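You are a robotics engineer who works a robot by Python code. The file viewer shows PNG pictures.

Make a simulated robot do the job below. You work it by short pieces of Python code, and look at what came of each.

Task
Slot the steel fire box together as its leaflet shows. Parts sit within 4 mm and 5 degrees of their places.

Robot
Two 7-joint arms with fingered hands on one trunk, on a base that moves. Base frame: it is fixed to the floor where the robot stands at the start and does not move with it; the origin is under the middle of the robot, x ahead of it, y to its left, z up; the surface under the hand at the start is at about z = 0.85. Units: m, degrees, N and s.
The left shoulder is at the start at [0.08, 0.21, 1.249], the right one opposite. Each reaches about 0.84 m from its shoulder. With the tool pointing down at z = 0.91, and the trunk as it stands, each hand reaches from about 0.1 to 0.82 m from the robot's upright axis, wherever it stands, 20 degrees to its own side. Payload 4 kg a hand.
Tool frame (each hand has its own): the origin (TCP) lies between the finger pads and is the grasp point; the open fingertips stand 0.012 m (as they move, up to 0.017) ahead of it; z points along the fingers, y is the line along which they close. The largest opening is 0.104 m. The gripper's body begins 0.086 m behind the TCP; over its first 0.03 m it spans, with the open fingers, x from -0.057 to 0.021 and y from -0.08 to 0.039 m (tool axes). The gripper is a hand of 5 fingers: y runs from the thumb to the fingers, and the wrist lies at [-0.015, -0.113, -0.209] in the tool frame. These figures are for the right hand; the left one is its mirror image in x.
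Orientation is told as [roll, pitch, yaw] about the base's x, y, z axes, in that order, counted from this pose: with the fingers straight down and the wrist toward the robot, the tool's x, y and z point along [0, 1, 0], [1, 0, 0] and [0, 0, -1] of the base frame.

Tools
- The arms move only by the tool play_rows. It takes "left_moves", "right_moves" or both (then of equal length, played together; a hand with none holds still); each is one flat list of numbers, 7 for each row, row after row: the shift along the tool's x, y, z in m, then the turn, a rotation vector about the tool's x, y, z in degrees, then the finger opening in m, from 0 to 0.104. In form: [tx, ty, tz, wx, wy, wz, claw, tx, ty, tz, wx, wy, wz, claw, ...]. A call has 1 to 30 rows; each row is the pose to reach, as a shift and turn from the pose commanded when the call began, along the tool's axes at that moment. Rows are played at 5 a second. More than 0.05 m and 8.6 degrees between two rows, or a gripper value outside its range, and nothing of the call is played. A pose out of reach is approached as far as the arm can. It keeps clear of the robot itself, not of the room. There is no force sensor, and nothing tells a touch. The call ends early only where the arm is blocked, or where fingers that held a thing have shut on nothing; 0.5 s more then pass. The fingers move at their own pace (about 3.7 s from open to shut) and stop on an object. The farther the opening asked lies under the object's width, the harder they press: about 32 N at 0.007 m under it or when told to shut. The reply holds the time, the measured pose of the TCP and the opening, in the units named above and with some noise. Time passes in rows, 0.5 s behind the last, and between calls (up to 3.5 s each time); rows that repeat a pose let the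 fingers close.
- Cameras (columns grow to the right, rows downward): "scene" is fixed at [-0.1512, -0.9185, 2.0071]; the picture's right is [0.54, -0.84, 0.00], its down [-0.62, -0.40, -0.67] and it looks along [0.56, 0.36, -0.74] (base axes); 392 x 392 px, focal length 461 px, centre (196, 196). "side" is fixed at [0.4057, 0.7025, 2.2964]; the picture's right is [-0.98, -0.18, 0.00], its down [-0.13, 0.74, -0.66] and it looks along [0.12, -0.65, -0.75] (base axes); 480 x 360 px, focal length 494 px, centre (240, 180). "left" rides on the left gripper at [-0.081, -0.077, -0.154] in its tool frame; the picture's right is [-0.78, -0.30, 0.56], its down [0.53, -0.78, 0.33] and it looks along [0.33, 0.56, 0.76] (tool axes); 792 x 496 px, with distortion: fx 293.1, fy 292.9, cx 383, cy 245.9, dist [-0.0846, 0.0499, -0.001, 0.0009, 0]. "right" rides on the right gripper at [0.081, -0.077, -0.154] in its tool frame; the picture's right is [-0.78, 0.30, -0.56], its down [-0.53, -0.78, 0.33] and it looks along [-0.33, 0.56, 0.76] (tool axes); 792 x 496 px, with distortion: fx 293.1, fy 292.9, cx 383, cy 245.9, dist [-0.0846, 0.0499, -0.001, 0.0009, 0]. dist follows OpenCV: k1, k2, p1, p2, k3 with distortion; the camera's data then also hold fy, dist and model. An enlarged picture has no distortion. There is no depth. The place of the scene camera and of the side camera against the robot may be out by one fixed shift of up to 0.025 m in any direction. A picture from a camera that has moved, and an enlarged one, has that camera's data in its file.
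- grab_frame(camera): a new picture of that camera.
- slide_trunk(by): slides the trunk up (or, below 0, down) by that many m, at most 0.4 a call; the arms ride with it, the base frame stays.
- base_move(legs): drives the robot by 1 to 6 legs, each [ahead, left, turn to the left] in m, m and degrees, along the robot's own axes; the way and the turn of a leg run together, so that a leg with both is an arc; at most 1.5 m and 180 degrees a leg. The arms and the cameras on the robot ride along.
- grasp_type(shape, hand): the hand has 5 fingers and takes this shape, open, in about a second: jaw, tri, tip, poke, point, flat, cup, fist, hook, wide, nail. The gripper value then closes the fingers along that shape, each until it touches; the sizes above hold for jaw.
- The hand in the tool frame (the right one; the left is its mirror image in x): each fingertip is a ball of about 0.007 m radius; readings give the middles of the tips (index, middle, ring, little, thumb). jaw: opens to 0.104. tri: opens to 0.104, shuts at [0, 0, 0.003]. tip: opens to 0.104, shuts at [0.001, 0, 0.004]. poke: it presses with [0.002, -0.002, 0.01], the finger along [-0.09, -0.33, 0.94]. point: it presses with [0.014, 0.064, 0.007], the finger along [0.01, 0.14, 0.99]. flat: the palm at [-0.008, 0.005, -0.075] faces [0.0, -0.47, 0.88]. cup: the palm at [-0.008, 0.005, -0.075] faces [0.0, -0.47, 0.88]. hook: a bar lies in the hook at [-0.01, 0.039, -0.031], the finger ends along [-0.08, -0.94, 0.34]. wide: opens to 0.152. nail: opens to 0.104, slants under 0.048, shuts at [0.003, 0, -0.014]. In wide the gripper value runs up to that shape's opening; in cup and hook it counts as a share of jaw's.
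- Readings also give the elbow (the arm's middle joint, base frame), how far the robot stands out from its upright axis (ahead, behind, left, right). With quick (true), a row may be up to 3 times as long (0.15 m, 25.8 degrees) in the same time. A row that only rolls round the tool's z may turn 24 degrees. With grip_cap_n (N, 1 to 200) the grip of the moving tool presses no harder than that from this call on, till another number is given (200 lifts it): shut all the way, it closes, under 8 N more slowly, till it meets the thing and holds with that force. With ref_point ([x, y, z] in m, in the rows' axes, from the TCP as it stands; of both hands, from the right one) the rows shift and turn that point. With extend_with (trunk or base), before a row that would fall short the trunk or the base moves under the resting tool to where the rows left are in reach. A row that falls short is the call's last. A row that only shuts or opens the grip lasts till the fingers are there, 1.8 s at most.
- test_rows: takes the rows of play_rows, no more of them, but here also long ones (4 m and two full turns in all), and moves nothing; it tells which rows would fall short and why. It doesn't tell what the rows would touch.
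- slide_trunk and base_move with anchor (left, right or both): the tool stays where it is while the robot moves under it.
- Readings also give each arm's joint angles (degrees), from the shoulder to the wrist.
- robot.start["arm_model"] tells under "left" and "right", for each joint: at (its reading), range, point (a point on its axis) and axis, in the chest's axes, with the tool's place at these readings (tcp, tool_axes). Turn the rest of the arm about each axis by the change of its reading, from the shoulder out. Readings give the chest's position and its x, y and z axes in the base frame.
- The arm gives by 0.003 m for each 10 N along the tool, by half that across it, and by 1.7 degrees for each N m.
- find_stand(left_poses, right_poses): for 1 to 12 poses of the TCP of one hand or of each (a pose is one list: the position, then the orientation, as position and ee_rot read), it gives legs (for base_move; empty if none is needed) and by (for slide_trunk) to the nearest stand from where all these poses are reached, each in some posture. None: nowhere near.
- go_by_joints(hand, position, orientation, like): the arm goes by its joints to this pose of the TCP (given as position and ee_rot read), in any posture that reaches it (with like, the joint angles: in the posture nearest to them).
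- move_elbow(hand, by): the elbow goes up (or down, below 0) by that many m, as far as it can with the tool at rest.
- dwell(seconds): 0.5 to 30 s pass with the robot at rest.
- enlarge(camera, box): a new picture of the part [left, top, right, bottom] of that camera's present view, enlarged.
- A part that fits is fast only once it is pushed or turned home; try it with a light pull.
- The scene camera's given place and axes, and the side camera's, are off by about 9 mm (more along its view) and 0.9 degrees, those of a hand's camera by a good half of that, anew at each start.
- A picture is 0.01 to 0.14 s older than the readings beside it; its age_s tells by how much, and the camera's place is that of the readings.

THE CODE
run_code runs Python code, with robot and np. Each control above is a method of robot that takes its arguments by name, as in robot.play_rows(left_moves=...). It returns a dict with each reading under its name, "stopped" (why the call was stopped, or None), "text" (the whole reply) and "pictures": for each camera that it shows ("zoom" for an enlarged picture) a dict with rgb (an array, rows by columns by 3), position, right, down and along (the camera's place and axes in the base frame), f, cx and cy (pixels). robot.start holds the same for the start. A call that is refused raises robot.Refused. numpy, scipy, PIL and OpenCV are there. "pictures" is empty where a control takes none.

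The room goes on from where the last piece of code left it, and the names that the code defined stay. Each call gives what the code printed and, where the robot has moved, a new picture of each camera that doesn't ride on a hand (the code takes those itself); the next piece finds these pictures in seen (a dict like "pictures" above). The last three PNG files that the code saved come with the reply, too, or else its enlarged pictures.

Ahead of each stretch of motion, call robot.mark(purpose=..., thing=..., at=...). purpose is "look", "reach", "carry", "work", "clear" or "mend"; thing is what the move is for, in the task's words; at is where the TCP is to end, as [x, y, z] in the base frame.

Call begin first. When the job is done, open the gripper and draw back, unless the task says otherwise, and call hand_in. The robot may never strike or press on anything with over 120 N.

Request:
begin()

```text
The code runs in /workdir/runs/start0.
t: 0.0
left_position: [0.5532, 0.0291, 1.1457]
left_ee_rot: [0.0, 0.1, 0.0]
left_finger_gap: 0.1035
left_shape: jaw
left_fingertips: [[-0.0057, 0.0582, 0.003], [0.0106, 0.059, 0.0042], [0.0277, 0.06, 0.0003], [0.0432, 0.0573, -0.0196], [0.0004, -0.059, 0.0017]]
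left_joint angles: [-29.6, 62.0, 6.9, 87.1, -22.2, -112.1, 9.1]
left_elbow: [0.3029, 0.0814, 1.0918]
right_position: [0.4079, -0.4293, 1.1345]
right_ee_rot: [0.1, 0.1, 0.0]
right_finger_gap: 0.1036
right_shape: jaw
right_fingertips: [[0.0055, 0.0582, 0.0024], [-0.0108, 0.0594, 0.0035], [-0.0279, 0.0586, 0.0002], [-0.043, 0.0565, -0.0191], [-0.0003, -0.0591, 0.0023]]
right_joint angles: [68.5, 57.7, -24.7, 106.0, 55.3, -115.4, -4.4]
right_elbow: [0.1618, -0.4409, 1.072]
trunk travel left (down, up): [-0.624, 0.216]
robot x, y, heading: [0.0005, -0.0003, 0.0]
stands out: [0.63, 0.27, 0.296, 0.513]
chest position: [0.0033, -0.0034, 1.2493]
chest axes: [[1.0, 0.0, -0.0025], [0.0, 1.0, 0.0015], [0.0025, -0.0015, 1.0]]
at 0 s; pictures: scene, side
```

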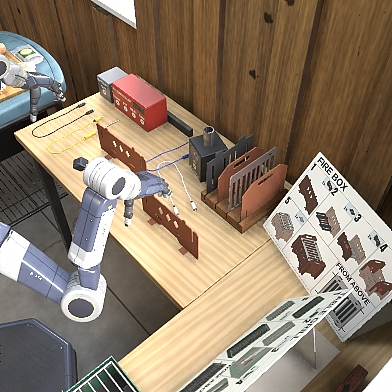

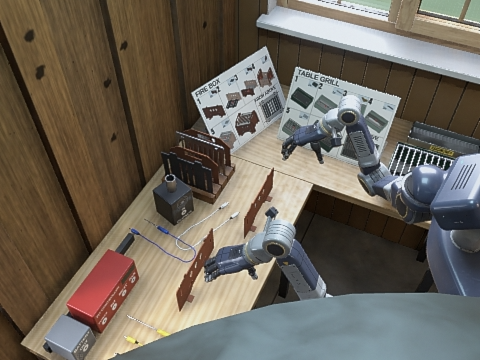

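```python
from PIL import Image
import cv2, json
def save(p,name,scale=1):
    im=Image.fromarray(p['rgb'])
    if scale!=1: im=im.resize((int(im.width*scale),int(im.height*scale)),Image.LANCZOS)
    im.save(name)
def zoom(cam,box,name=None,scale=1):
    r=robot.enlarge(camera=cam,box=box)
    p=r['pictures']['zoom']
    if name: save(p,name,scale)
    return p
z=zoom('scene',[260,145,392,345],'a.png');print(z['rgb'].shape,{k:v for k,v in z.items() if k!='rgb'})
z=zoom('side',[185,40,295,155],'b.png');print(z['rgb'].shape)
z=zoom('side',[150,115,290,255],'c.png')
print(robot.start.keys())
print(robot.start['arm_model'])
```

```text
(392, 392, 3) {'position': array([-0.1512, -0.9185,  2.0071]), 'right': array([ 0.5429, -0.8398,  0.    ]), 'down': array([-0.625 , -0.404 , -0.6679]), 'along': array([ 0.5609,  0.3626, -0.7442]), 'f': 903.7, 'cx': 7.8, 'cy': 100.0, 'age_s': 0.036}
(360, 480, 3)
dict_keys(['stopped', 'text', 't', 'left_position', 'left_ee_rot', 'left_finger_gap', 'left_shape', 'left_fingertips', 'left_joint angles', 'left_elbow', 'right_position', 'right_ee_rot', 'right_finger_gap', 'right_shape', 'right_fingertips', 'right_joint angles', 'right_elbow', 'trunk travel left (down, up)', 'robot x, y, heading', 'stands out', 'chest position', 'chest axes', 'pictures', 'arm_model'])
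{'left': {'at': [-29.58, 62.02, 6.92, 87.13, -22.23, -112.14, 9.13], 'range': [[-107.0, 107.0], [-66.0, 124.0], [-147.0, 147.0], [2.0, 147.0], [-164.0, 164.0], [-115.0, 115.0], [-172.0, 172.0]], 'point': [[0.0767, 0.212, 0.07], [0.0769, 0.2119, 0.0], [0.1461, 0.1726, -0.042], [0.2984, 0.0834, -0.1576], [0.3315, 0.078, -0.0654], [0.4336, 0.0483, 0.1087], [0.4759, 0.0482, 0.0529]], 'axis': [[-0.0025, 0.0015, 1.0], [-0.4936, -0.8697, 0.0001], [-0.7692, 0.4366, 0.4666], [-0.4411, -0.8911, 0.1067], [-0.5003, 0.1455, -0.8535], [-0.1265, -0.9875, -0.0942], [-0.6048, 0.0015, 0.7964]], 'slides': [False, False, False, False, False, False, False], 'tcp': [0.5479, 0.0329, -0.1001], 'tool_axes': [[0.0002, 1.0, -0.0018], [1.0, -0.0001, 0.0038], [0.0038, -0.0018, -1.0]]}, 'right': {'at': [68.52, 57.7, -24.75, 106.02, 55.29, -115.4, -4.42], 'range': [[-107.0, 107.0], [-66.0, 124.0], [-147.0, 147.0], [2.0, 147.0], [-164.0, 164.0], [-115.0, 115.0], [-172.0, 172.0]], 'point': [[0.0767, -0.208, 0.0706], [0.0769, -0.2081, 0.0006], [0.1049, -0.279, -0.0473], [0.1588, -0.4384, -0.1745], [0.1937, -0.4281, -0.0834], [0.287, -0.4421, 0.0974], [0.3294, -0.4422, 0.0417]], 'axis': [[0.0025, -0.0015, -1.0], [-0.9306, -0.3661, -0.0018], [0.3108, -0.7874, -0.5324], [-0.7641, -0.5401, 0.3528], [0.4576, -0.0684, 0.8865], [-0.0613, -0.9971, -0.0453], [0.605, -0.001, -0.7962]], 'slides': [False, False, False, False, False, False, False], 'tcp': [0.4013, -0.4274, -0.1113], 'tool_axes': [[-0.0001, 1.0, -0.0014], [1.0, 0.0001, 0.004], [0.004, -0.0014, -1.0]]}}
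at 0 s; pictures: a.png, b.png, c.png
```

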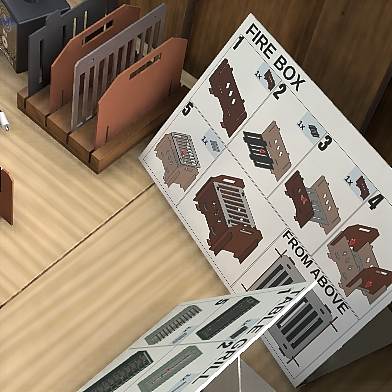

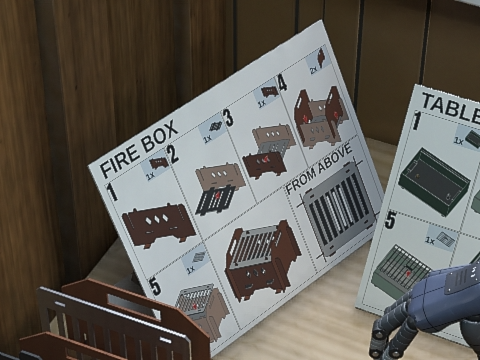

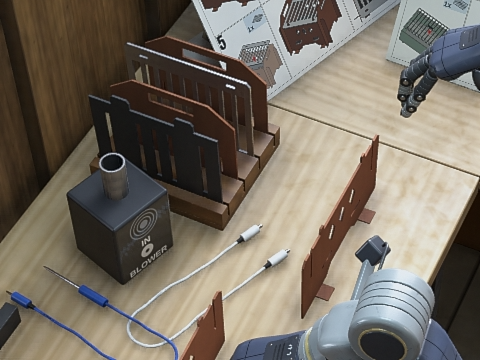

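```python
z=zoom('side',[190,62,260,115],'a.png',2)
z=zoom('side',[225,42,295,95],'b.png',2)
z=zoom('side',[205,88,285,148],'c.png',2)
```

```text
at 0 s; pictures: a.png, b.png, c.png
```

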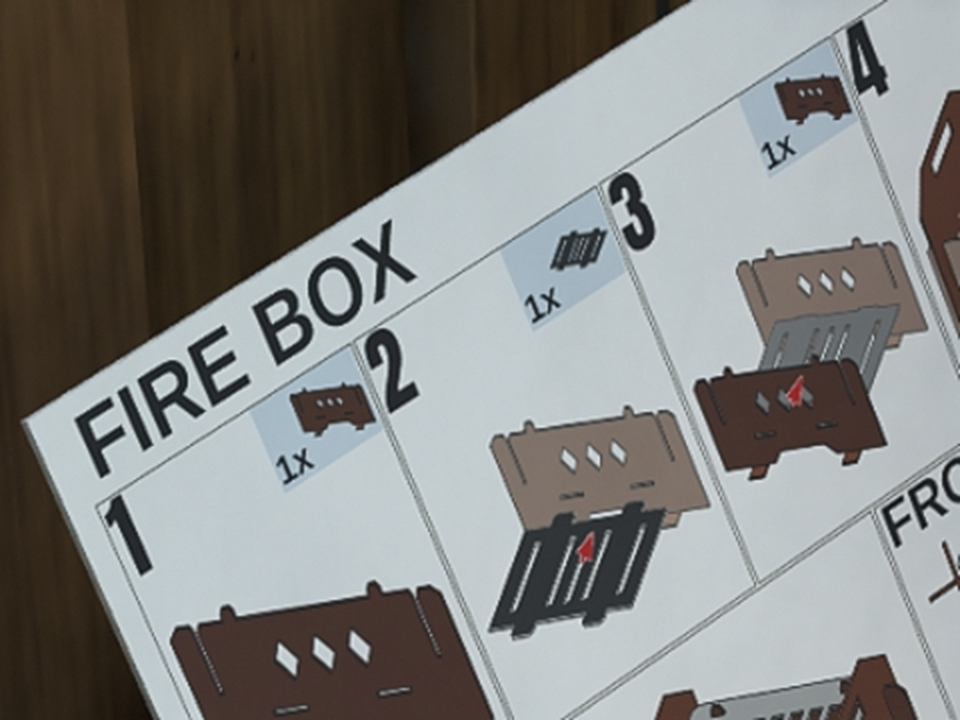

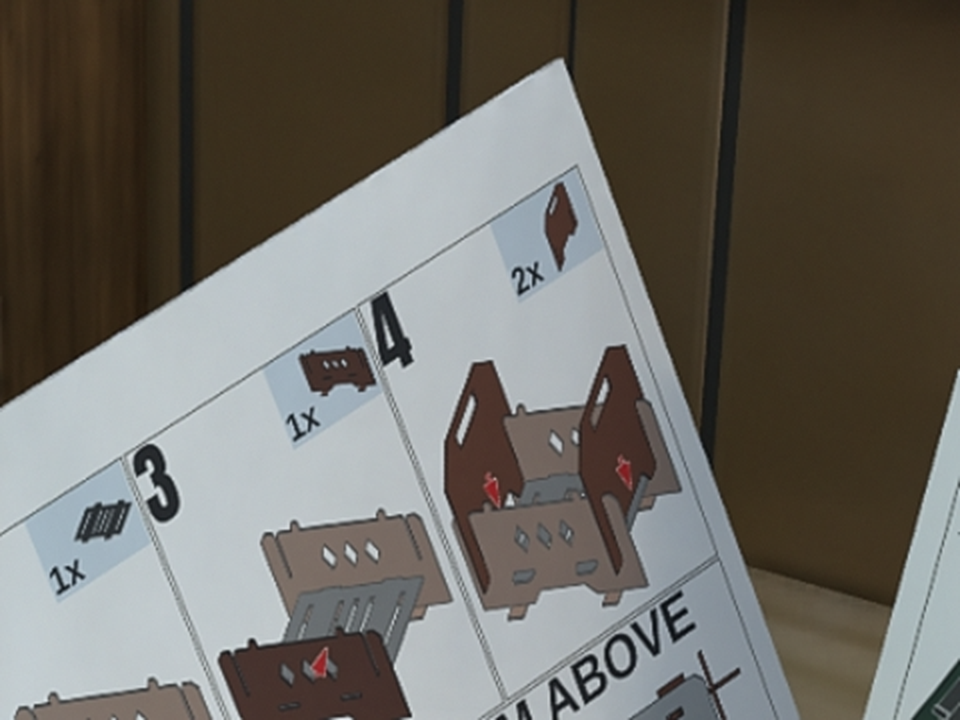

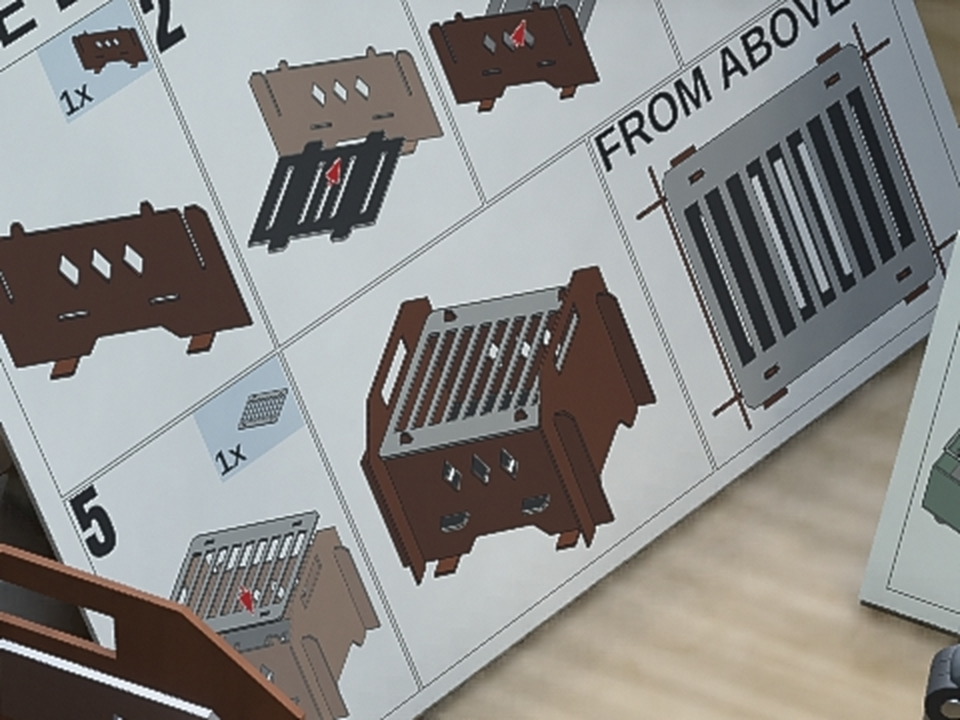

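```python
pl=robot.grab_frame(camera='left')['pictures']['left'];save(pl,'a.png',1.5)
pr=robot.grab_frame(camera='right')['pictures']['right'];save(pr,'b.png',1.5)
print({k:v for k,v in pr.items() if k!='rgb'})
print({k:v for k,v in pl.items() if k!='rgb'})
for c in ['scene','side']: print({k:v for k,v in robot.start['pictures'][c].items() if k!='rgb'})
```

```text
{'position': array([ 0.3298, -0.3479,  1.2895]), 'right': array([ 0.2955, -0.7768,  0.5561]), 'down': array([-0.7779, -0.5335, -0.3319]), 'along': array([ 0.5546, -0.3346, -0.7619]), 'f': 293.1, 'cx': 383.0, 'cy': 245.9, 'fy': 292.9, 'dist': array([-0.0846,  0.0499, -0.001 ,  0.0009,  0.    ]), 'model': 'radial', 'age_s': 0.033}
{'position': array([ 0.4758, -0.0512,  1.3   ]), 'right': array([-0.2973, -0.7751, -0.5576]), 'down': array([-0.7768,  0.5359, -0.3308]), 'along': array([ 0.5552,  0.3347, -0.7614]), 'f': 293.1, 'cx': 383.0, 'cy': 245.9, 'fy': 292.9, 'dist': array([-0.0846,  0.0499, -0.001 ,  0.0009,  0.    ]), 'model': 'radial', 'age_s': 0.044}
{'position': array([-0.1512, -0.9185,  2.0071]), 'right': array([ 0.5429, -0.8398,  0.    ]), 'down': array([-0.625 , -0.404 , -0.6679]), 'along': array([ 0.5609,  0.3626, -0.7442]), 'f': 461.1, 'cx': 196.0, 'cy': 196.0, 'age_s': 0.036}
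{'position': array([0.4057, 0.7025, 2.2964]), 'right': array([-0.9845, -0.1756,  0.    ]), 'down': array([-0.1319,  0.7398, -0.6597]), 'along': array([ 0.1158, -0.6495, -0.7515]), 'f': 494.5, 'cx': 240.0, 'cy': 180.0, 'age_s': 0.045}
at 0 s; pictures: a.png, b.png
```

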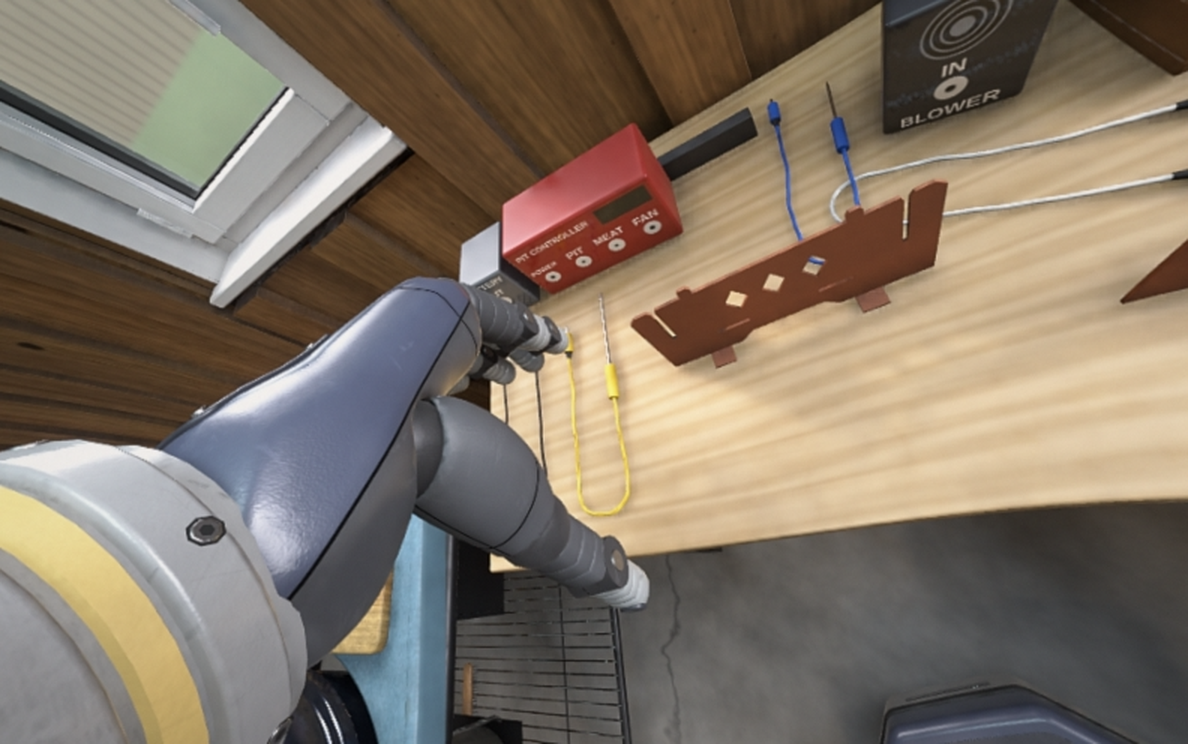

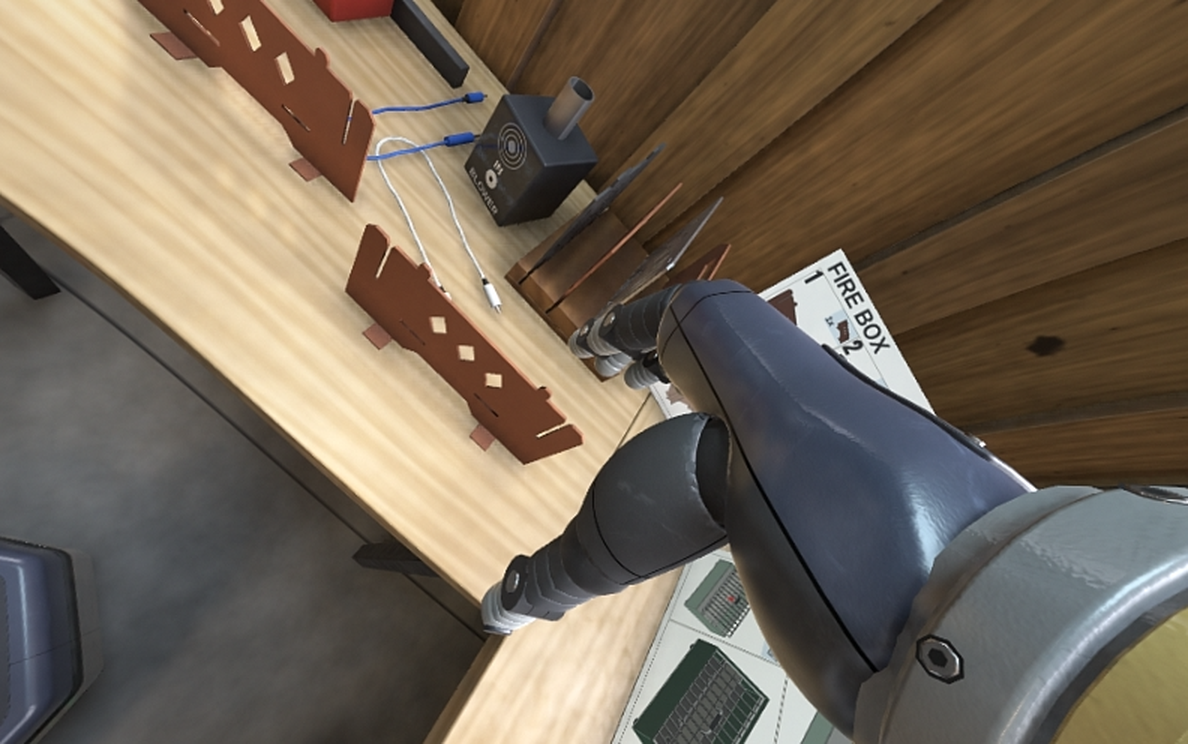

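```python
Z={}
Z['sc_rack']=zoom('scene',[195,130,300,235],'a.png',2.5)
Z['sd_rack']=zoom('side',[150,120,250,210],'b.png',2.5)
Z['r_rack']=zoom('right',[320,80,520,270],'c.png',1.6)
for k in Z: print(k,Z[k]['rgb'].shape,{a:v for a,v in Z[k].items() if a!='rgb'})
```

```text
sc_rack (392, 392, 3) {'position': array([-0.1512, -0.9185,  2.0071]), 'right': array([ 0.5429, -0.8398,  0.    ]), 'down': array([-0.625 , -0.404 , -0.6679]), 'along': array([ 0.5609,  0.3626, -0.7442]), 'f': 1721.4, 'cx': 3.7, 'cy': 246.4, 'age_s': 0.036}
sd_rack (360, 480, 3) {'position': array([0.4057, 0.7025, 2.2964]), 'right': array([-0.9845, -0.1756,  0.    ]), 'down': array([-0.1319,  0.7398, -0.6597]), 'along': array([ 0.1158, -0.6495, -0.7515]), 'f': 1978.2, 'cx': 400.0, 'cy': 240.0, 'age_s': 0.045}
r_rack (498, 792, 3) {'position': array([ 0.3298, -0.3479,  1.2895]), 'right': array([ 0.2955, -0.7768,  0.5561]), 'down': array([-0.7779, -0.5335, -0.3319]), 'along': array([ 0.5546, -0.3346, -0.7619]), 'f': 746.9, 'cx': 298.6, 'cy': 435.6, 'age_s': 0.033}
at 0 s; pictures: a.png, b.png, c.png
```

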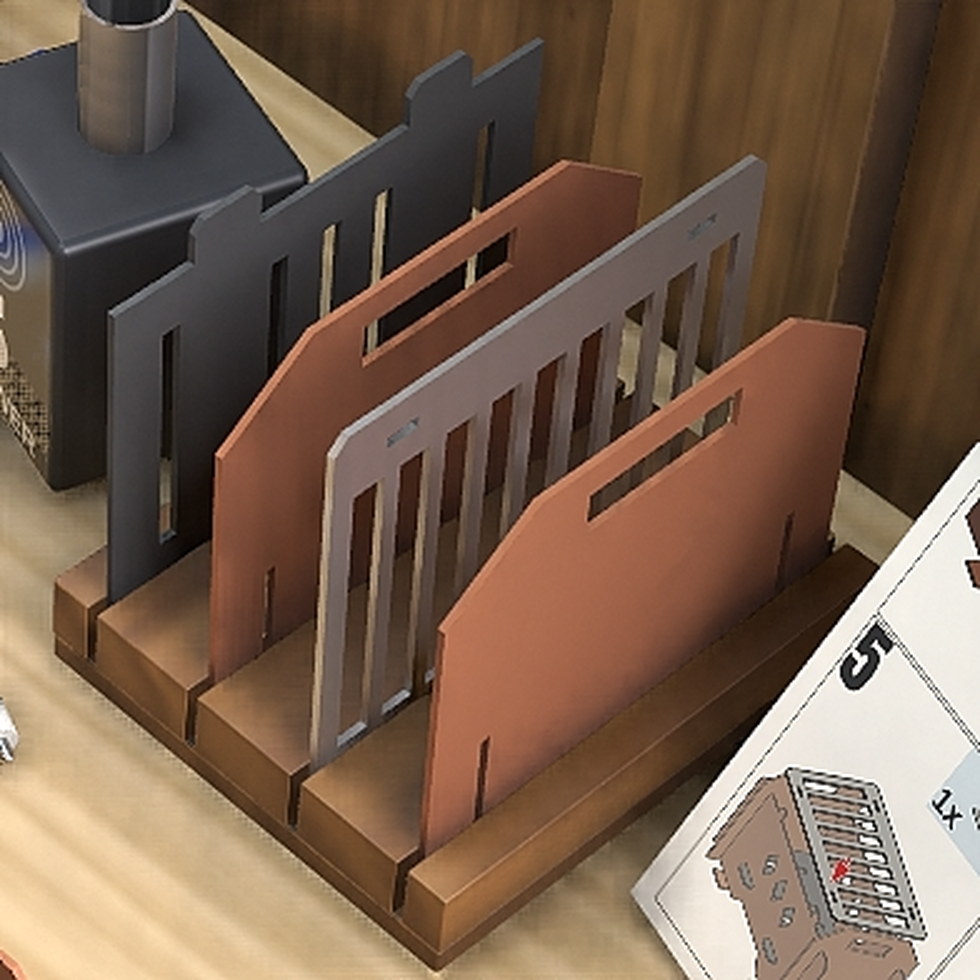

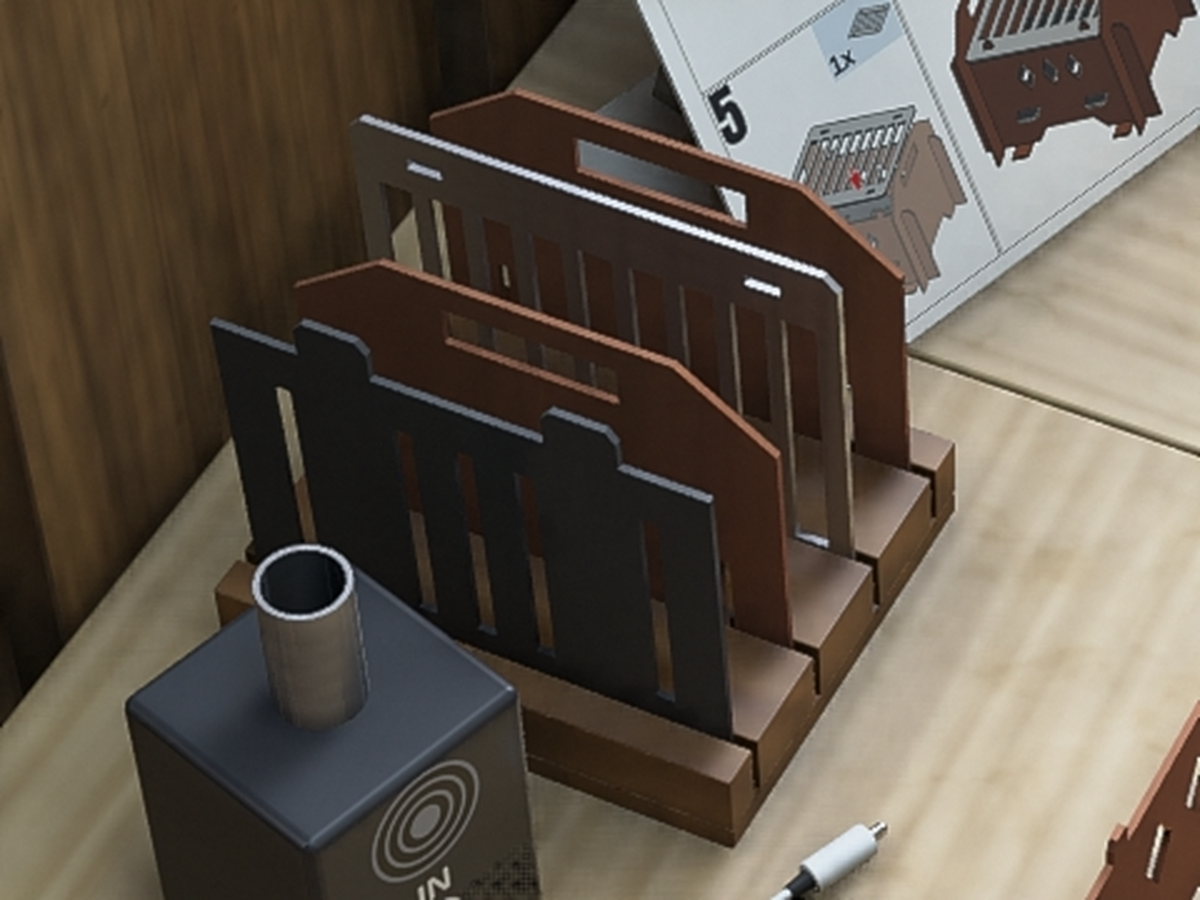

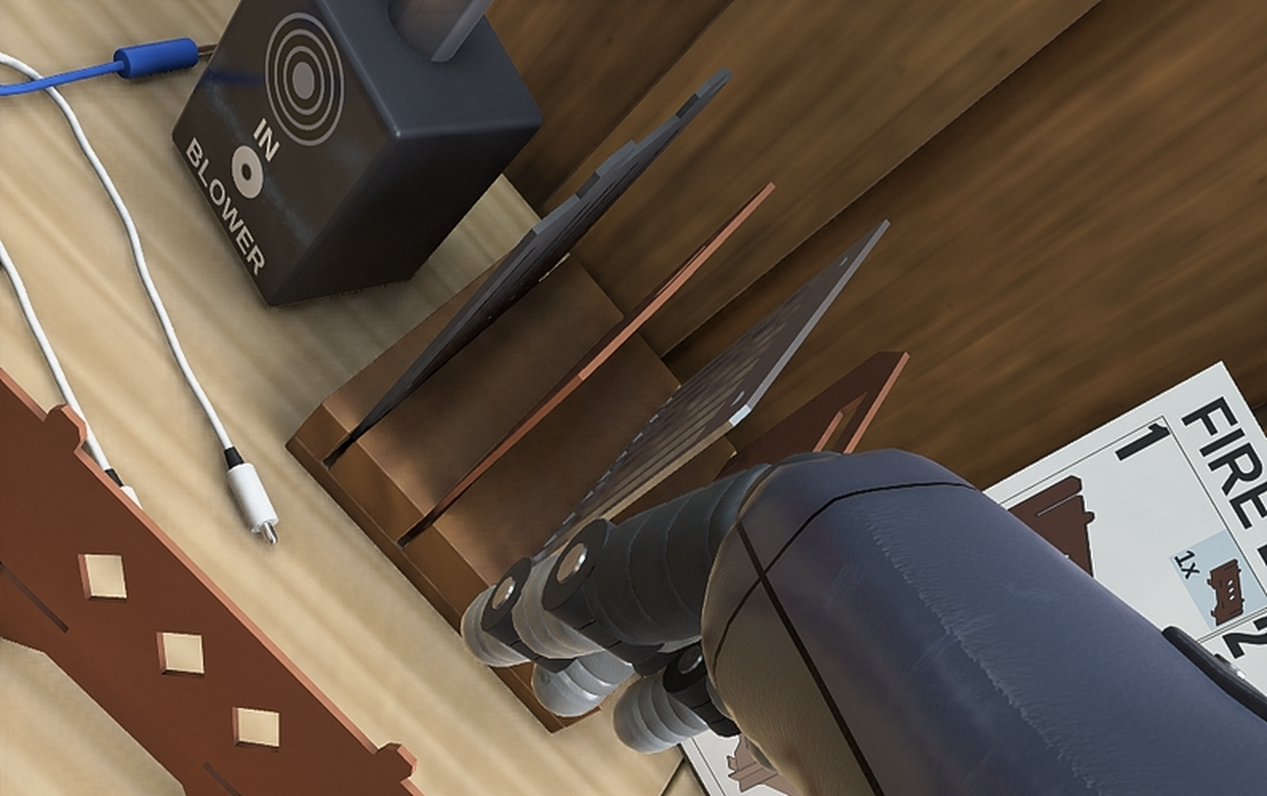

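```python
Z['r_B']=zoom('right',[215,135,405,325],'a.png',1.6)
Z['r_A']=zoom('right',[85,0,275,145],'b.png',1.6)
Z['l_A']=zoom('left',[410,105,650,260],'c.png',1.6)
for k in ['r_B','r_A','l_A']: print(k,Z[k]['rgb'].shape,{a:v for a,v in Z[k].items() if a in('f','cx','cy')})
```

```text
r_B (498, 792, 3) {'f': 745.5, 'cx': 588.1, 'cy': 290.5}
r_A (498, 792, 3) {'f': 962.2, 'cx': 1081.5, 'cy': 835.7}
l_A (498, 792, 3) {'f': 913.5, 'cx': -76.7, 'cy': 451.7}
at 0 s; pictures: a.png, b.png, c.png
```

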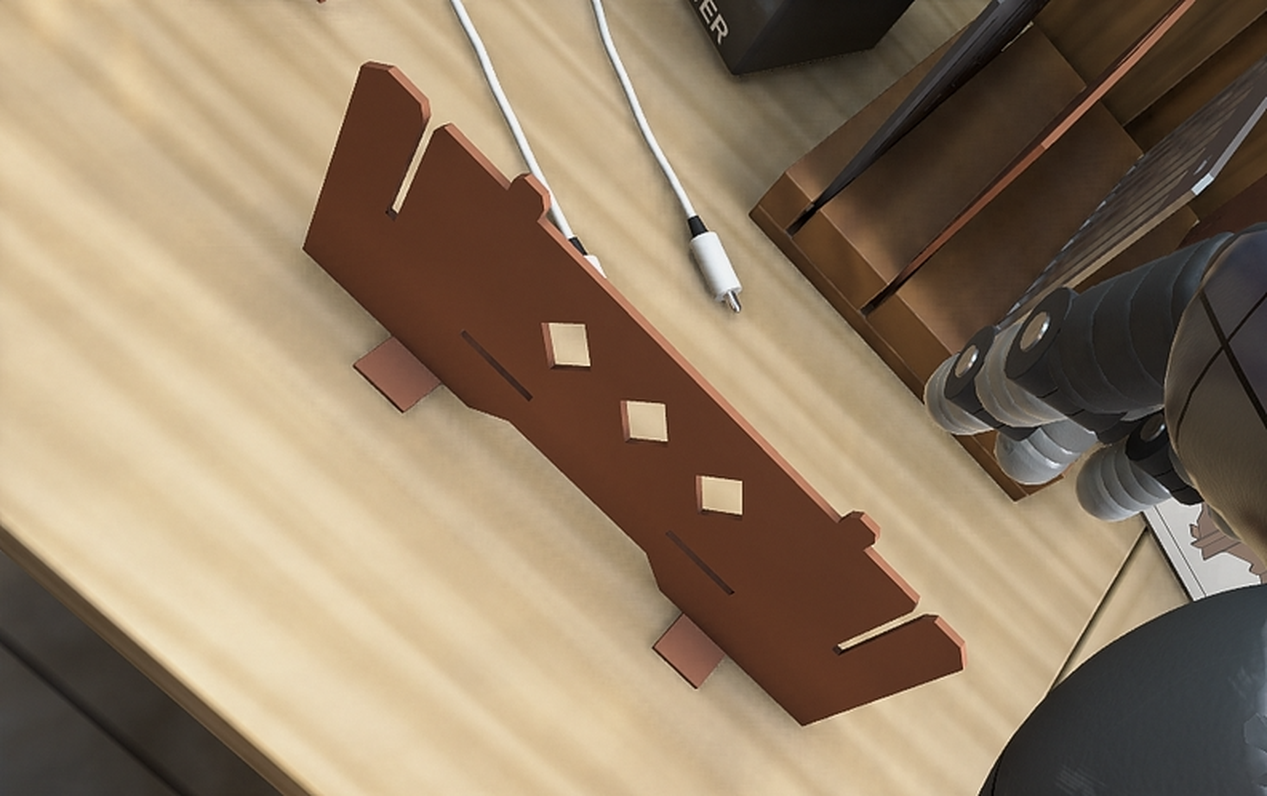

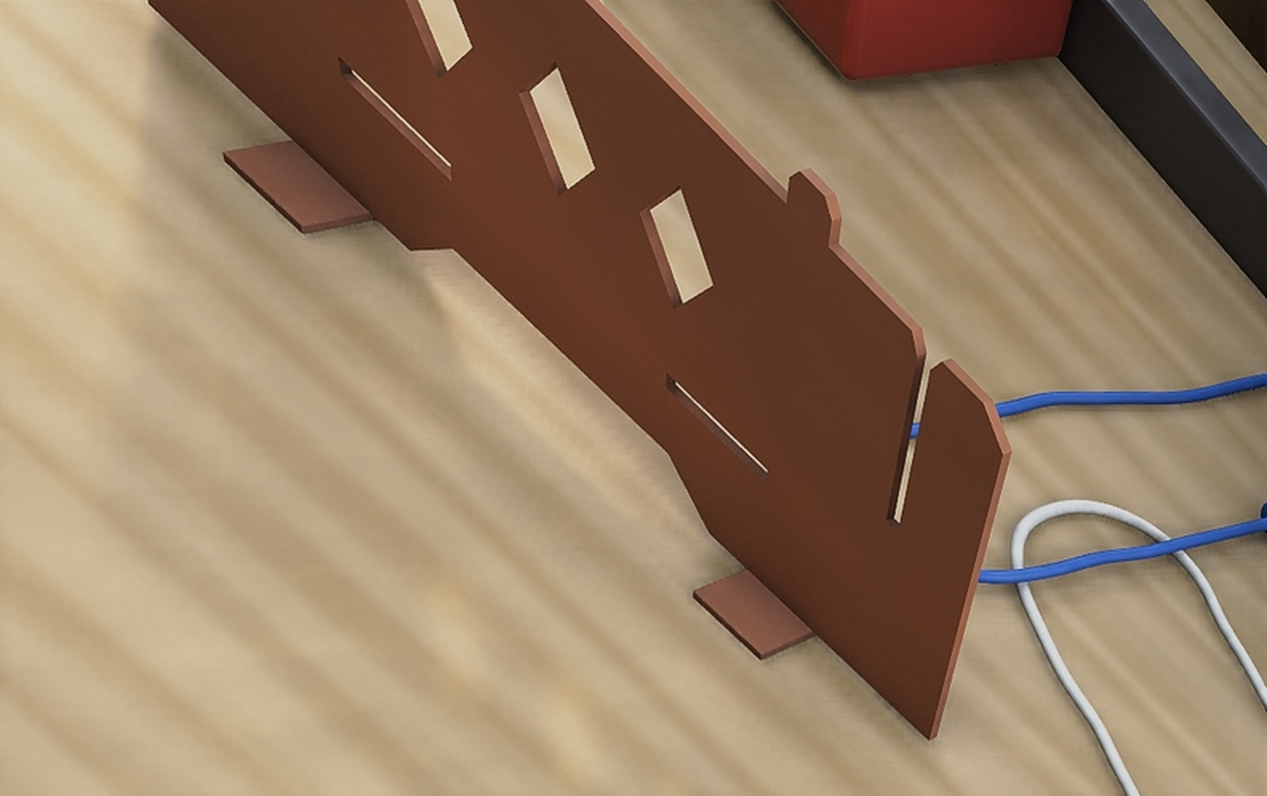

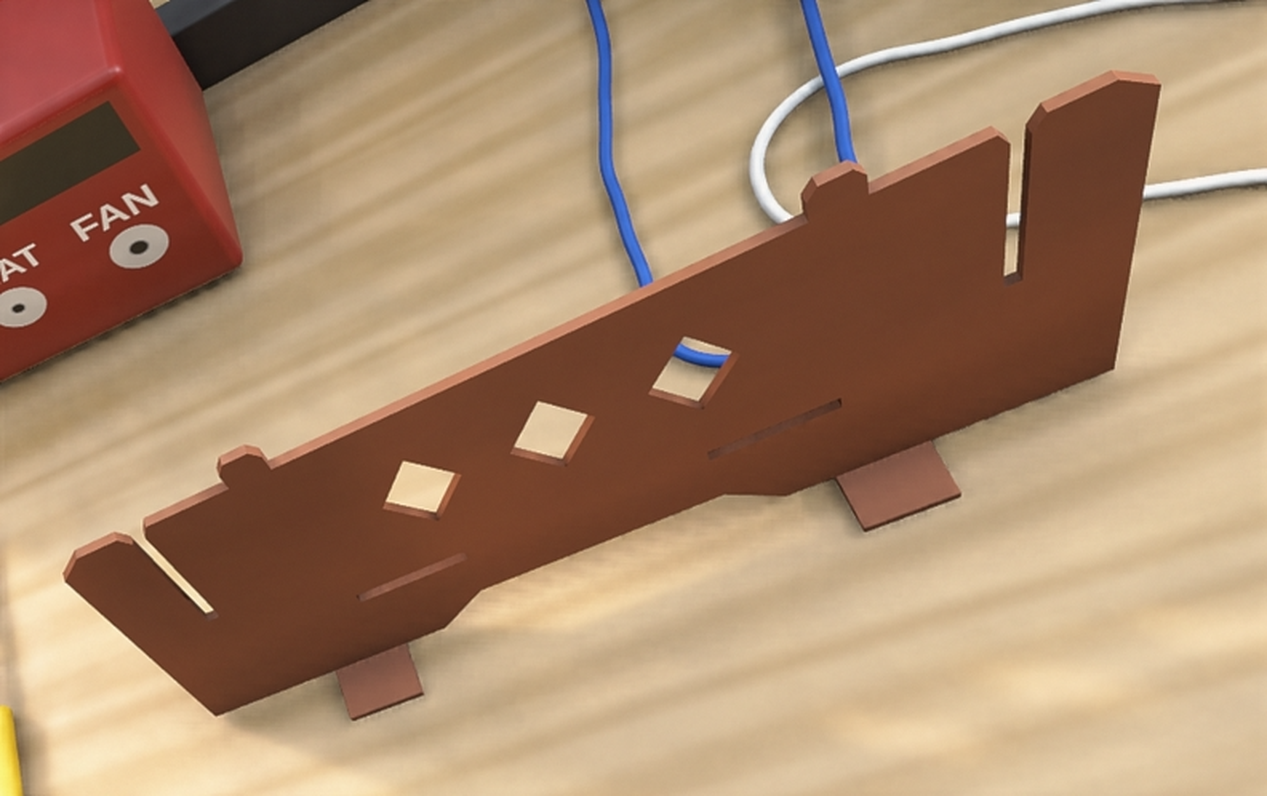

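```python
Z['sc_B']=zoom('scene',[130,185,210,265],'a.png',2.5)
Z['sc_A']=zoom('scene',[85,110,165,190],'b.png',2.5)
Z['sd_AB']=zoom('side',[160,160,320,320],'c.png',2.5)
for k in ['sc_B','sc_A','sd_AB']: print(k,Z[k]['rgb'].shape,{a:v for a,v in Z[k].items() if a in('f','cx','cy')})
```

```text
sc_B (392, 392, 3) {'f': 2259.3, 'cx': 323.4, 'cy': 53.9}
sc_A (392, 392, 3) {'f': 2259.3, 'cx': 543.9, 'cy': 421.4}
sd_AB (360, 480, 3) {'f': 1112.7, 'cx': 240.0, 'cy': 45.0}
at 0 s; pictures: a.png, b.png, c.png
```

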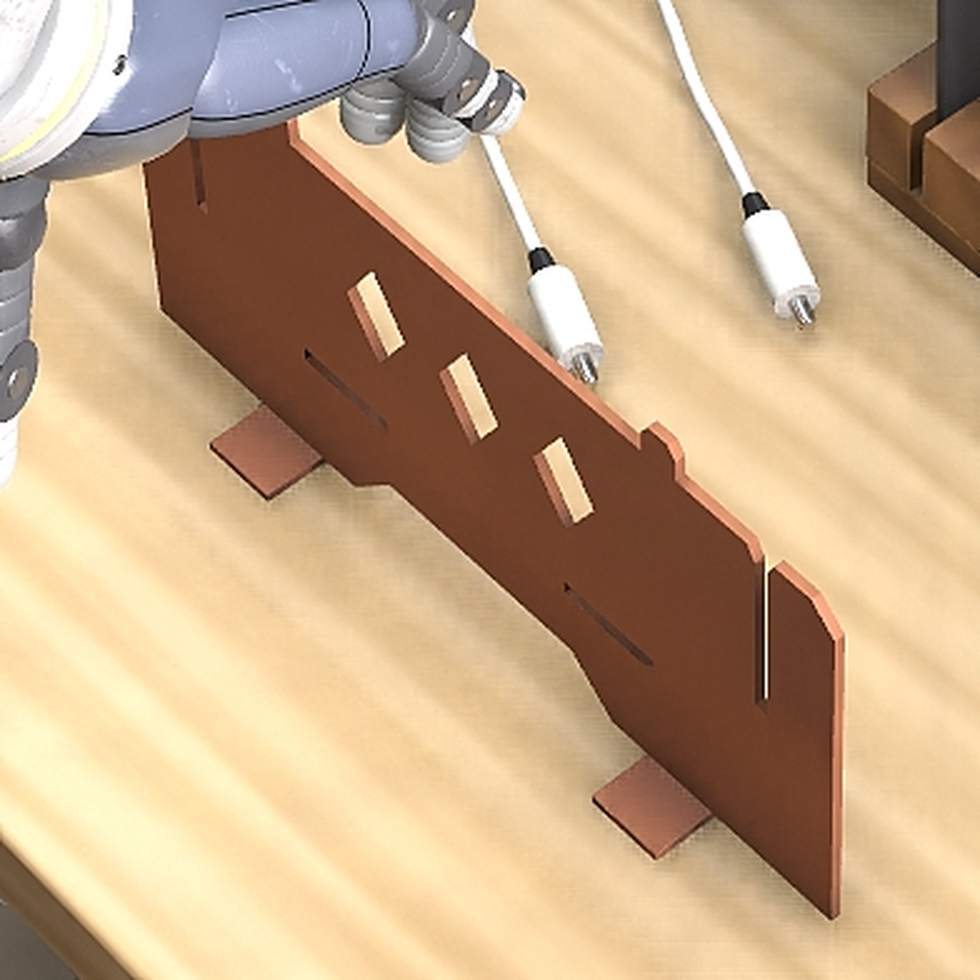

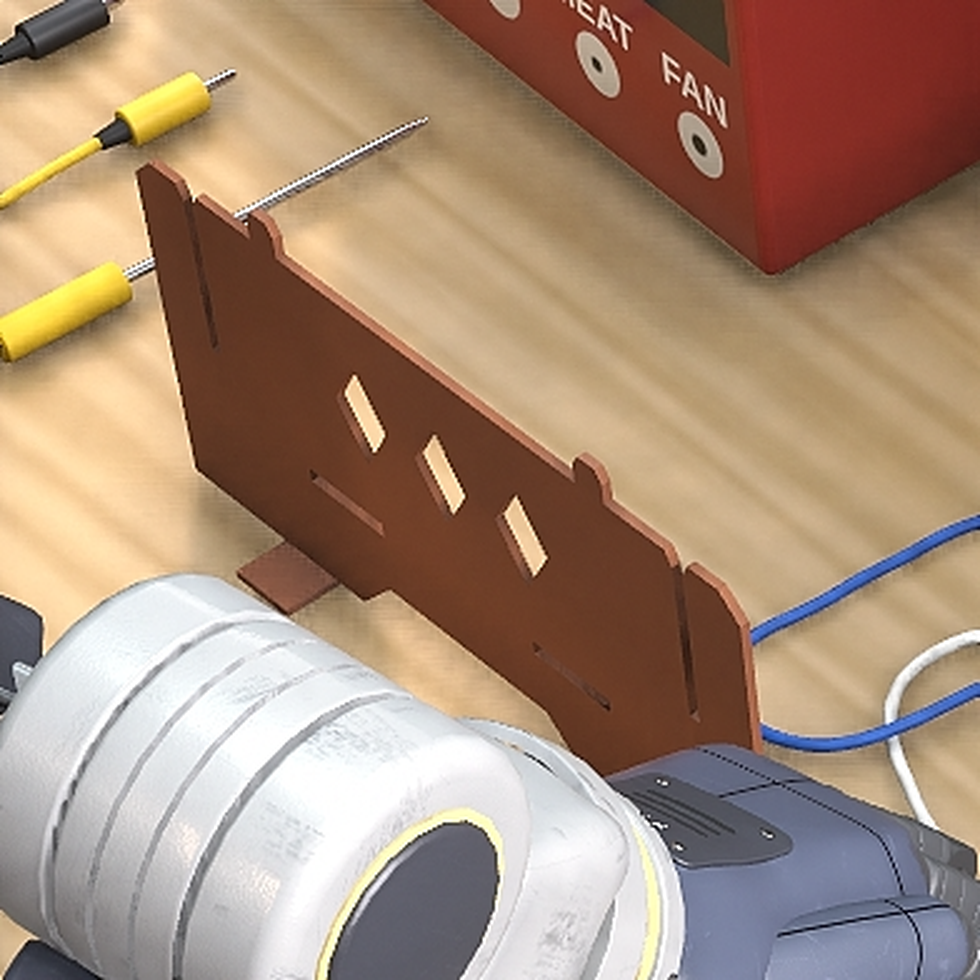

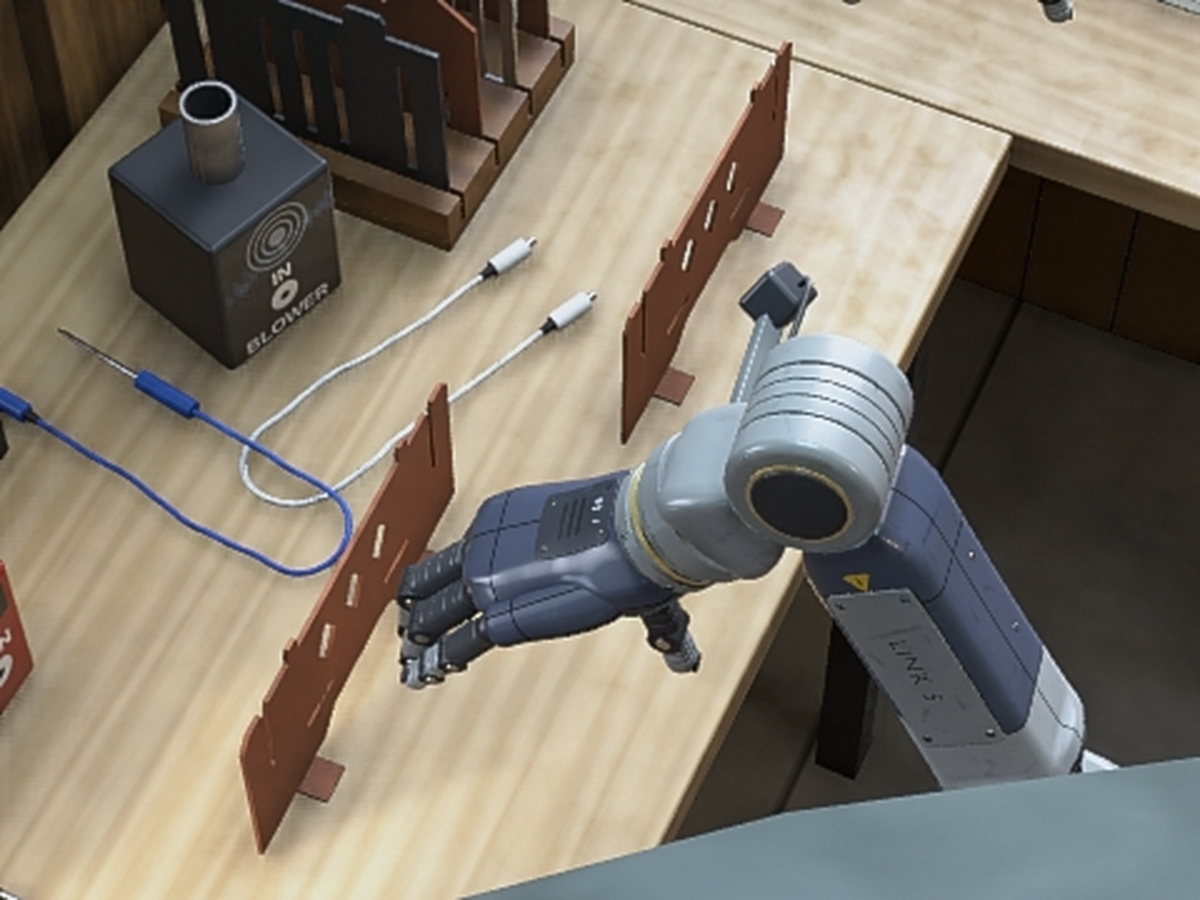

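```python
from scipy.spatial.transform import Rotation as Rot, Slerp
from scipy.optimize import least_squares
from scipy import ndimage as ndi
np.set_printoptions(precision=4,suppress=True,linewidth=160)
def camR(p):
    M=np.array([p['right'],p['down'],p['along']],float).T
    U,_,V=np.linalg.svd(M);return U@V
def ray(p,u,v):
    d=camR(p)@np.array([(u-p['cx'])/p['f'],(v-p['cy'])/p['f'],1]);return np.array(p['position'],float),d/np.linalg.norm(d)
def onz(p,u,v,z):
    o,d=ray(p,u,v);return o+d*(z-o[2])/d[2]
def tri(obs):
    A=np.zeros((3,3));b=np.zeros(3)
    for p,u,v in obs:
        o,d=ray(p,u,v);M=np.eye(3)-np.outer(d,d);A+=M;b+=M@o
    X=np.linalg.solve(A,b)
    return X,[round(1000*np.linalg.norm(np.cross(X-ray(p,u,v)[0],ray(p,u,v)[1])),1) for p,u,v in obs]
def O(k,u,v,s): return (Z[k],u/s,v/s)
print('A bl',tri([O('l_A',217,716,1.6),O('r_A',150,3,1.6),O('sc_A',197,468,2.5),O('sd_AB',262,853,2.5)]))
print('A br',tri([O('l_A',1114,369,1.6),O('r_A',930,740,1.6),O('sd_AB',454,492,2.5)]))
print('A tr',tri([O('l_A',1161,85,1.6),O('r_A',1003,455,1.6),O('sd_AB',447,385,2.5),O('sc_A',742,628,2.5)]))
print('A tl',tri([O('l_A',65,579,1.6),O('sd_AB',244,760,2.5),O('sc_A',136,173,2.5)]))
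print('B bl',tri([O('r_B',303,247,1.6),O('sd_AB',625,443,2.5),O('sc_B',161,308,2.5)]))
print('B br',tri([O('r_B',802,726,1.6),O('sd_AB',785,152,2.5),O('sc_B',832,919,2.5)]))
print('B tr',tri([O('r_B',962,670,1.6),O('sd_AB',791,43,2.5),O('sc_B',835,640,2.5)]))
for k,pts in [('l_A',[(217,716),(1114,369),(353,719),(424,694),(866,531),(961,496)]),('r_A',[(150,3),(930,740)]),('r_B',[(303,247),(802,726)])]:
    print(k,[onz(Z[k],u/1.6,v/1.6,0.85) for u,v in pts])
print('grate near top',tri([O('sc_rack',110,312,2.5),O('sd_rack',712,497,2.5),O('r_rack',533,232,1.6)]))
print('grate far top',tri([O('sc_rack',540,40,2.5),O('sd_rack',213,321,2.5),O('r_rack',727,70,1.6)]))
print('end1 near shoulder',tri([O('sc_rack',219,456,2.5),O('sd_rack',778,454,2.5)]))
print('end1 far shoulder',tri([O('sc_rack',639,177,2.5),O('sd_rack',297,285,2.5)]))
print('end1 near top',tri([O('sc_rack',307,329,2.5),O('sd_rack',672,361,2.5)]))
print('end1 far top',tri([O('sc_rack',566,161,2.5),O('sd_rack',385,261,2.5),O('r_rack',771,185,1.6)]))
print('grill near top',tri([O('sc_rack',345,430,2.5),O('sd_rack',824,272,2.5),O('r_rack',747,408,1.6)]))
print('grill far top',tri([O('sc_rack',753,157,2.5),O('sd_rack',364,118,2.5),O('r_rack',886,221,1.6)]))
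print('end2 near top',tri([O('sc_rack',535,498,2.5),O('sd_rack',802,186,2.5)]))
print('end2 far top',tri([O('sc_rack',792,319,2.5),O('sd_rack',516,91,2.5),O('r_rack',906,354,1.6)]))
print('end2 near shoulder',tri([O('sc_rack',441,629,2.5),O('sd_rack',904,277,2.5)]))
print('rack corner bottom',tri([O('sc_rack',55,652,2.5),O('sd_rack',735,846,2.5),O('r_rack',286,446,1.6)]))
print('rack corner top',tri([O('sc_rack',55,580,2.5),O('sd_rack',731,783,2.5),O('r_rack',323,402,1.6)]))
print('rack corner2 top',tri([O('sc_rack',443,903,2.5),O('sd_rack',955,443,2.5)]))
print('table corner',onz(Z['sd_AB'],1010/2.5,137/2.5,.85),onz(Z['sd_AB'],660/2.5,840/2.5,.85))
print('blower',[onz(Z['sd_AB'],u/2.5,v/2.5,.85) for u,v in [(232,368),(342,285),(130,285)]])
print('plugs',[onz(Z['sd_AB'],u/2.5,v/2.5,.855) for u,v in [(595,295),(535,242),(450,400),(345,530),(290,572)]])
```

```text
A bl (array([0.7108, 0.0344, 0.8697]), [np.float64(12.2), np.float64(8.9), np.float64(15.5), np.float64(5.4)])
A br (array([ 0.6609, -0.2202,  0.8591]), [np.float64(3.8), np.float64(3.0), np.float64(1.3)])
A tr (array([ 0.6558, -0.2138,  0.9823]), [np.float64(3.5), np.float64(9.8), np.float64(3.8), np.float64(9.4)])
A tl (array([0.7095, 0.0363, 0.9864]), [np.float64(15.6), np.float64(7.5), np.float64(10.9)])
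B bl (array([ 0.5587, -0.265 ,  0.873 ]), [np.float64(8.9), np.float64(3.9), np.float64(7.6)])
B br (array([ 0.4927, -0.5113,  0.8773]), [np.float64(3.3), np.float64(3.4), np.float64(2.0)])
B tr (array([ 0.4937, -0.511 ,  0.9854]), [np.float64(4.4), np.float64(3.9), np.float64(2.2)])
l_A [array([0.7235, 0.0258, 0.85  ]), array([ 0.6677, -0.2271,  0.85  ]), array([ 0.6957, -0.0125,  0.85  ]), array([ 0.6903, -0.0352,  0.85  ]), array([ 0.6632, -0.158 ,  0.85  ]), array([ 0.6581, -0.1806,  0.85  ])]
r_A [array([0.7189, 0.0411, 0.85  ]), array([ 0.6646, -0.2163,  0.85  ])]
r_B [array([ 0.5668, -0.2694,  0.85  ]), array([ 0.5007, -0.5243,  0.85  ])]
grate near top (array([ 0.7013, -0.4111,  1.0396]), [np.float64(7.4), np.float64(4.0), np.float64(9.2)])
grate far top (array([ 0.8957, -0.4627,  1.0376]), [np.float64(7.4), np.float64(3.7), np.float64(8.9)])
end1 near shoulder (array([ 0.6907, -0.4555,  1.0174]), [np.float64(1.5), np.float64(1.5)])
end1 far shoulder (array([ 0.8809, -0.5074,  1.0174]), [np.float64(1.0), np.float64(1.0)])
end1 near top (array([ 0.7291, -0.4643,  1.0479]), [np.float64(2.1), np.float64(2.1)])
end1 far top (array([ 0.8421, -0.5004,  1.0407]), [np.float64(7.5), np.float64(3.5), np.float64(9.2)])
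grill near top (array([ 0.6811, -0.5069,  1.0571]), [np.float64(6.1), np.float64(4.3), np.float64(8.4)])
grill far top (array([ 0.8635, -0.5565,  1.0548]), [np.float64(6.8), np.float64(3.8), np.float64(8.6)])
end2 near top (array([ 0.7028, -0.5602,  1.047 ]), [np.float64(1.4), np.float64(1.4)])
end2 far top (array([ 0.8166, -0.5952,  1.0405]), [np.float64(6.2), np.float64(4.1), np.float64(8.3)])
end2 near shoulder (array([ 0.6641, -0.5509,  1.0168]), [np.float64(1.0), np.float64(1.0)])
rack corner bottom (array([ 0.6962, -0.3945,  0.8711]), [np.float64(6.2), np.float64(3.9), np.float64(8.4)])
rack corner top (array([ 0.6964, -0.3941,  0.9082]), [np.float64(6.2), np.float64(3.7), np.float64(8.2)])
rack corner2 top (array([ 0.6488, -0.5698,  0.9104]), [np.float64(1.7), np.float64(1.7)])
table corner [ 0.3476 -0.5749  0.85  ] [ 0.4997 -0.0172  0.85  ]
blower [array([ 0.8224, -0.2919,  0.85  ]), array([ 0.7688, -0.3696,  0.85  ]), array([ 0.9058, -0.3451,  0.85  ])]
plugs [array([ 0.6033, -0.3868,  0.855 ]), array([ 0.6502, -0.4233,  0.855 ]), array([ 0.6787, -0.2885,  0.855 ]), array([ 0.7214, -0.1828,  0.855 ]), array([ 0.747, -0.148,  0.855])]
at 0 s; pictures: none, as the robot has not moved
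```

```python
Z['l_A1']=zoom('left',[520,112,650,215],'a.png',1.6)
Z['r_A1']=zoom('right',[170,25,270,140],'b.png',1.6)
Z['r_A2']=zoom('right',[175,60,225,100],'c.png',1.6)
for k in ['l_A1','r_A1','r_A2']: print(k,Z[k]['rgb'].shape,{a:v for a,v in Z[k].items() if a in('f','cx','cy')})
```

```text
l_A1 (498, 792, 3) {'f': 1364.8, 'cx': -570.9, 'cy': 644.0}
r_A1 (498, 792, 3) {'f': 1209.9, 'cx': 1090.7, 'cy': 944.3}
r_A2 (498, 792, 3) {'f': 3476.2, 'cx': 2645.9, 'cy': 2284.8}
at 0 s; pictures: a.png, b.png, c.png
```

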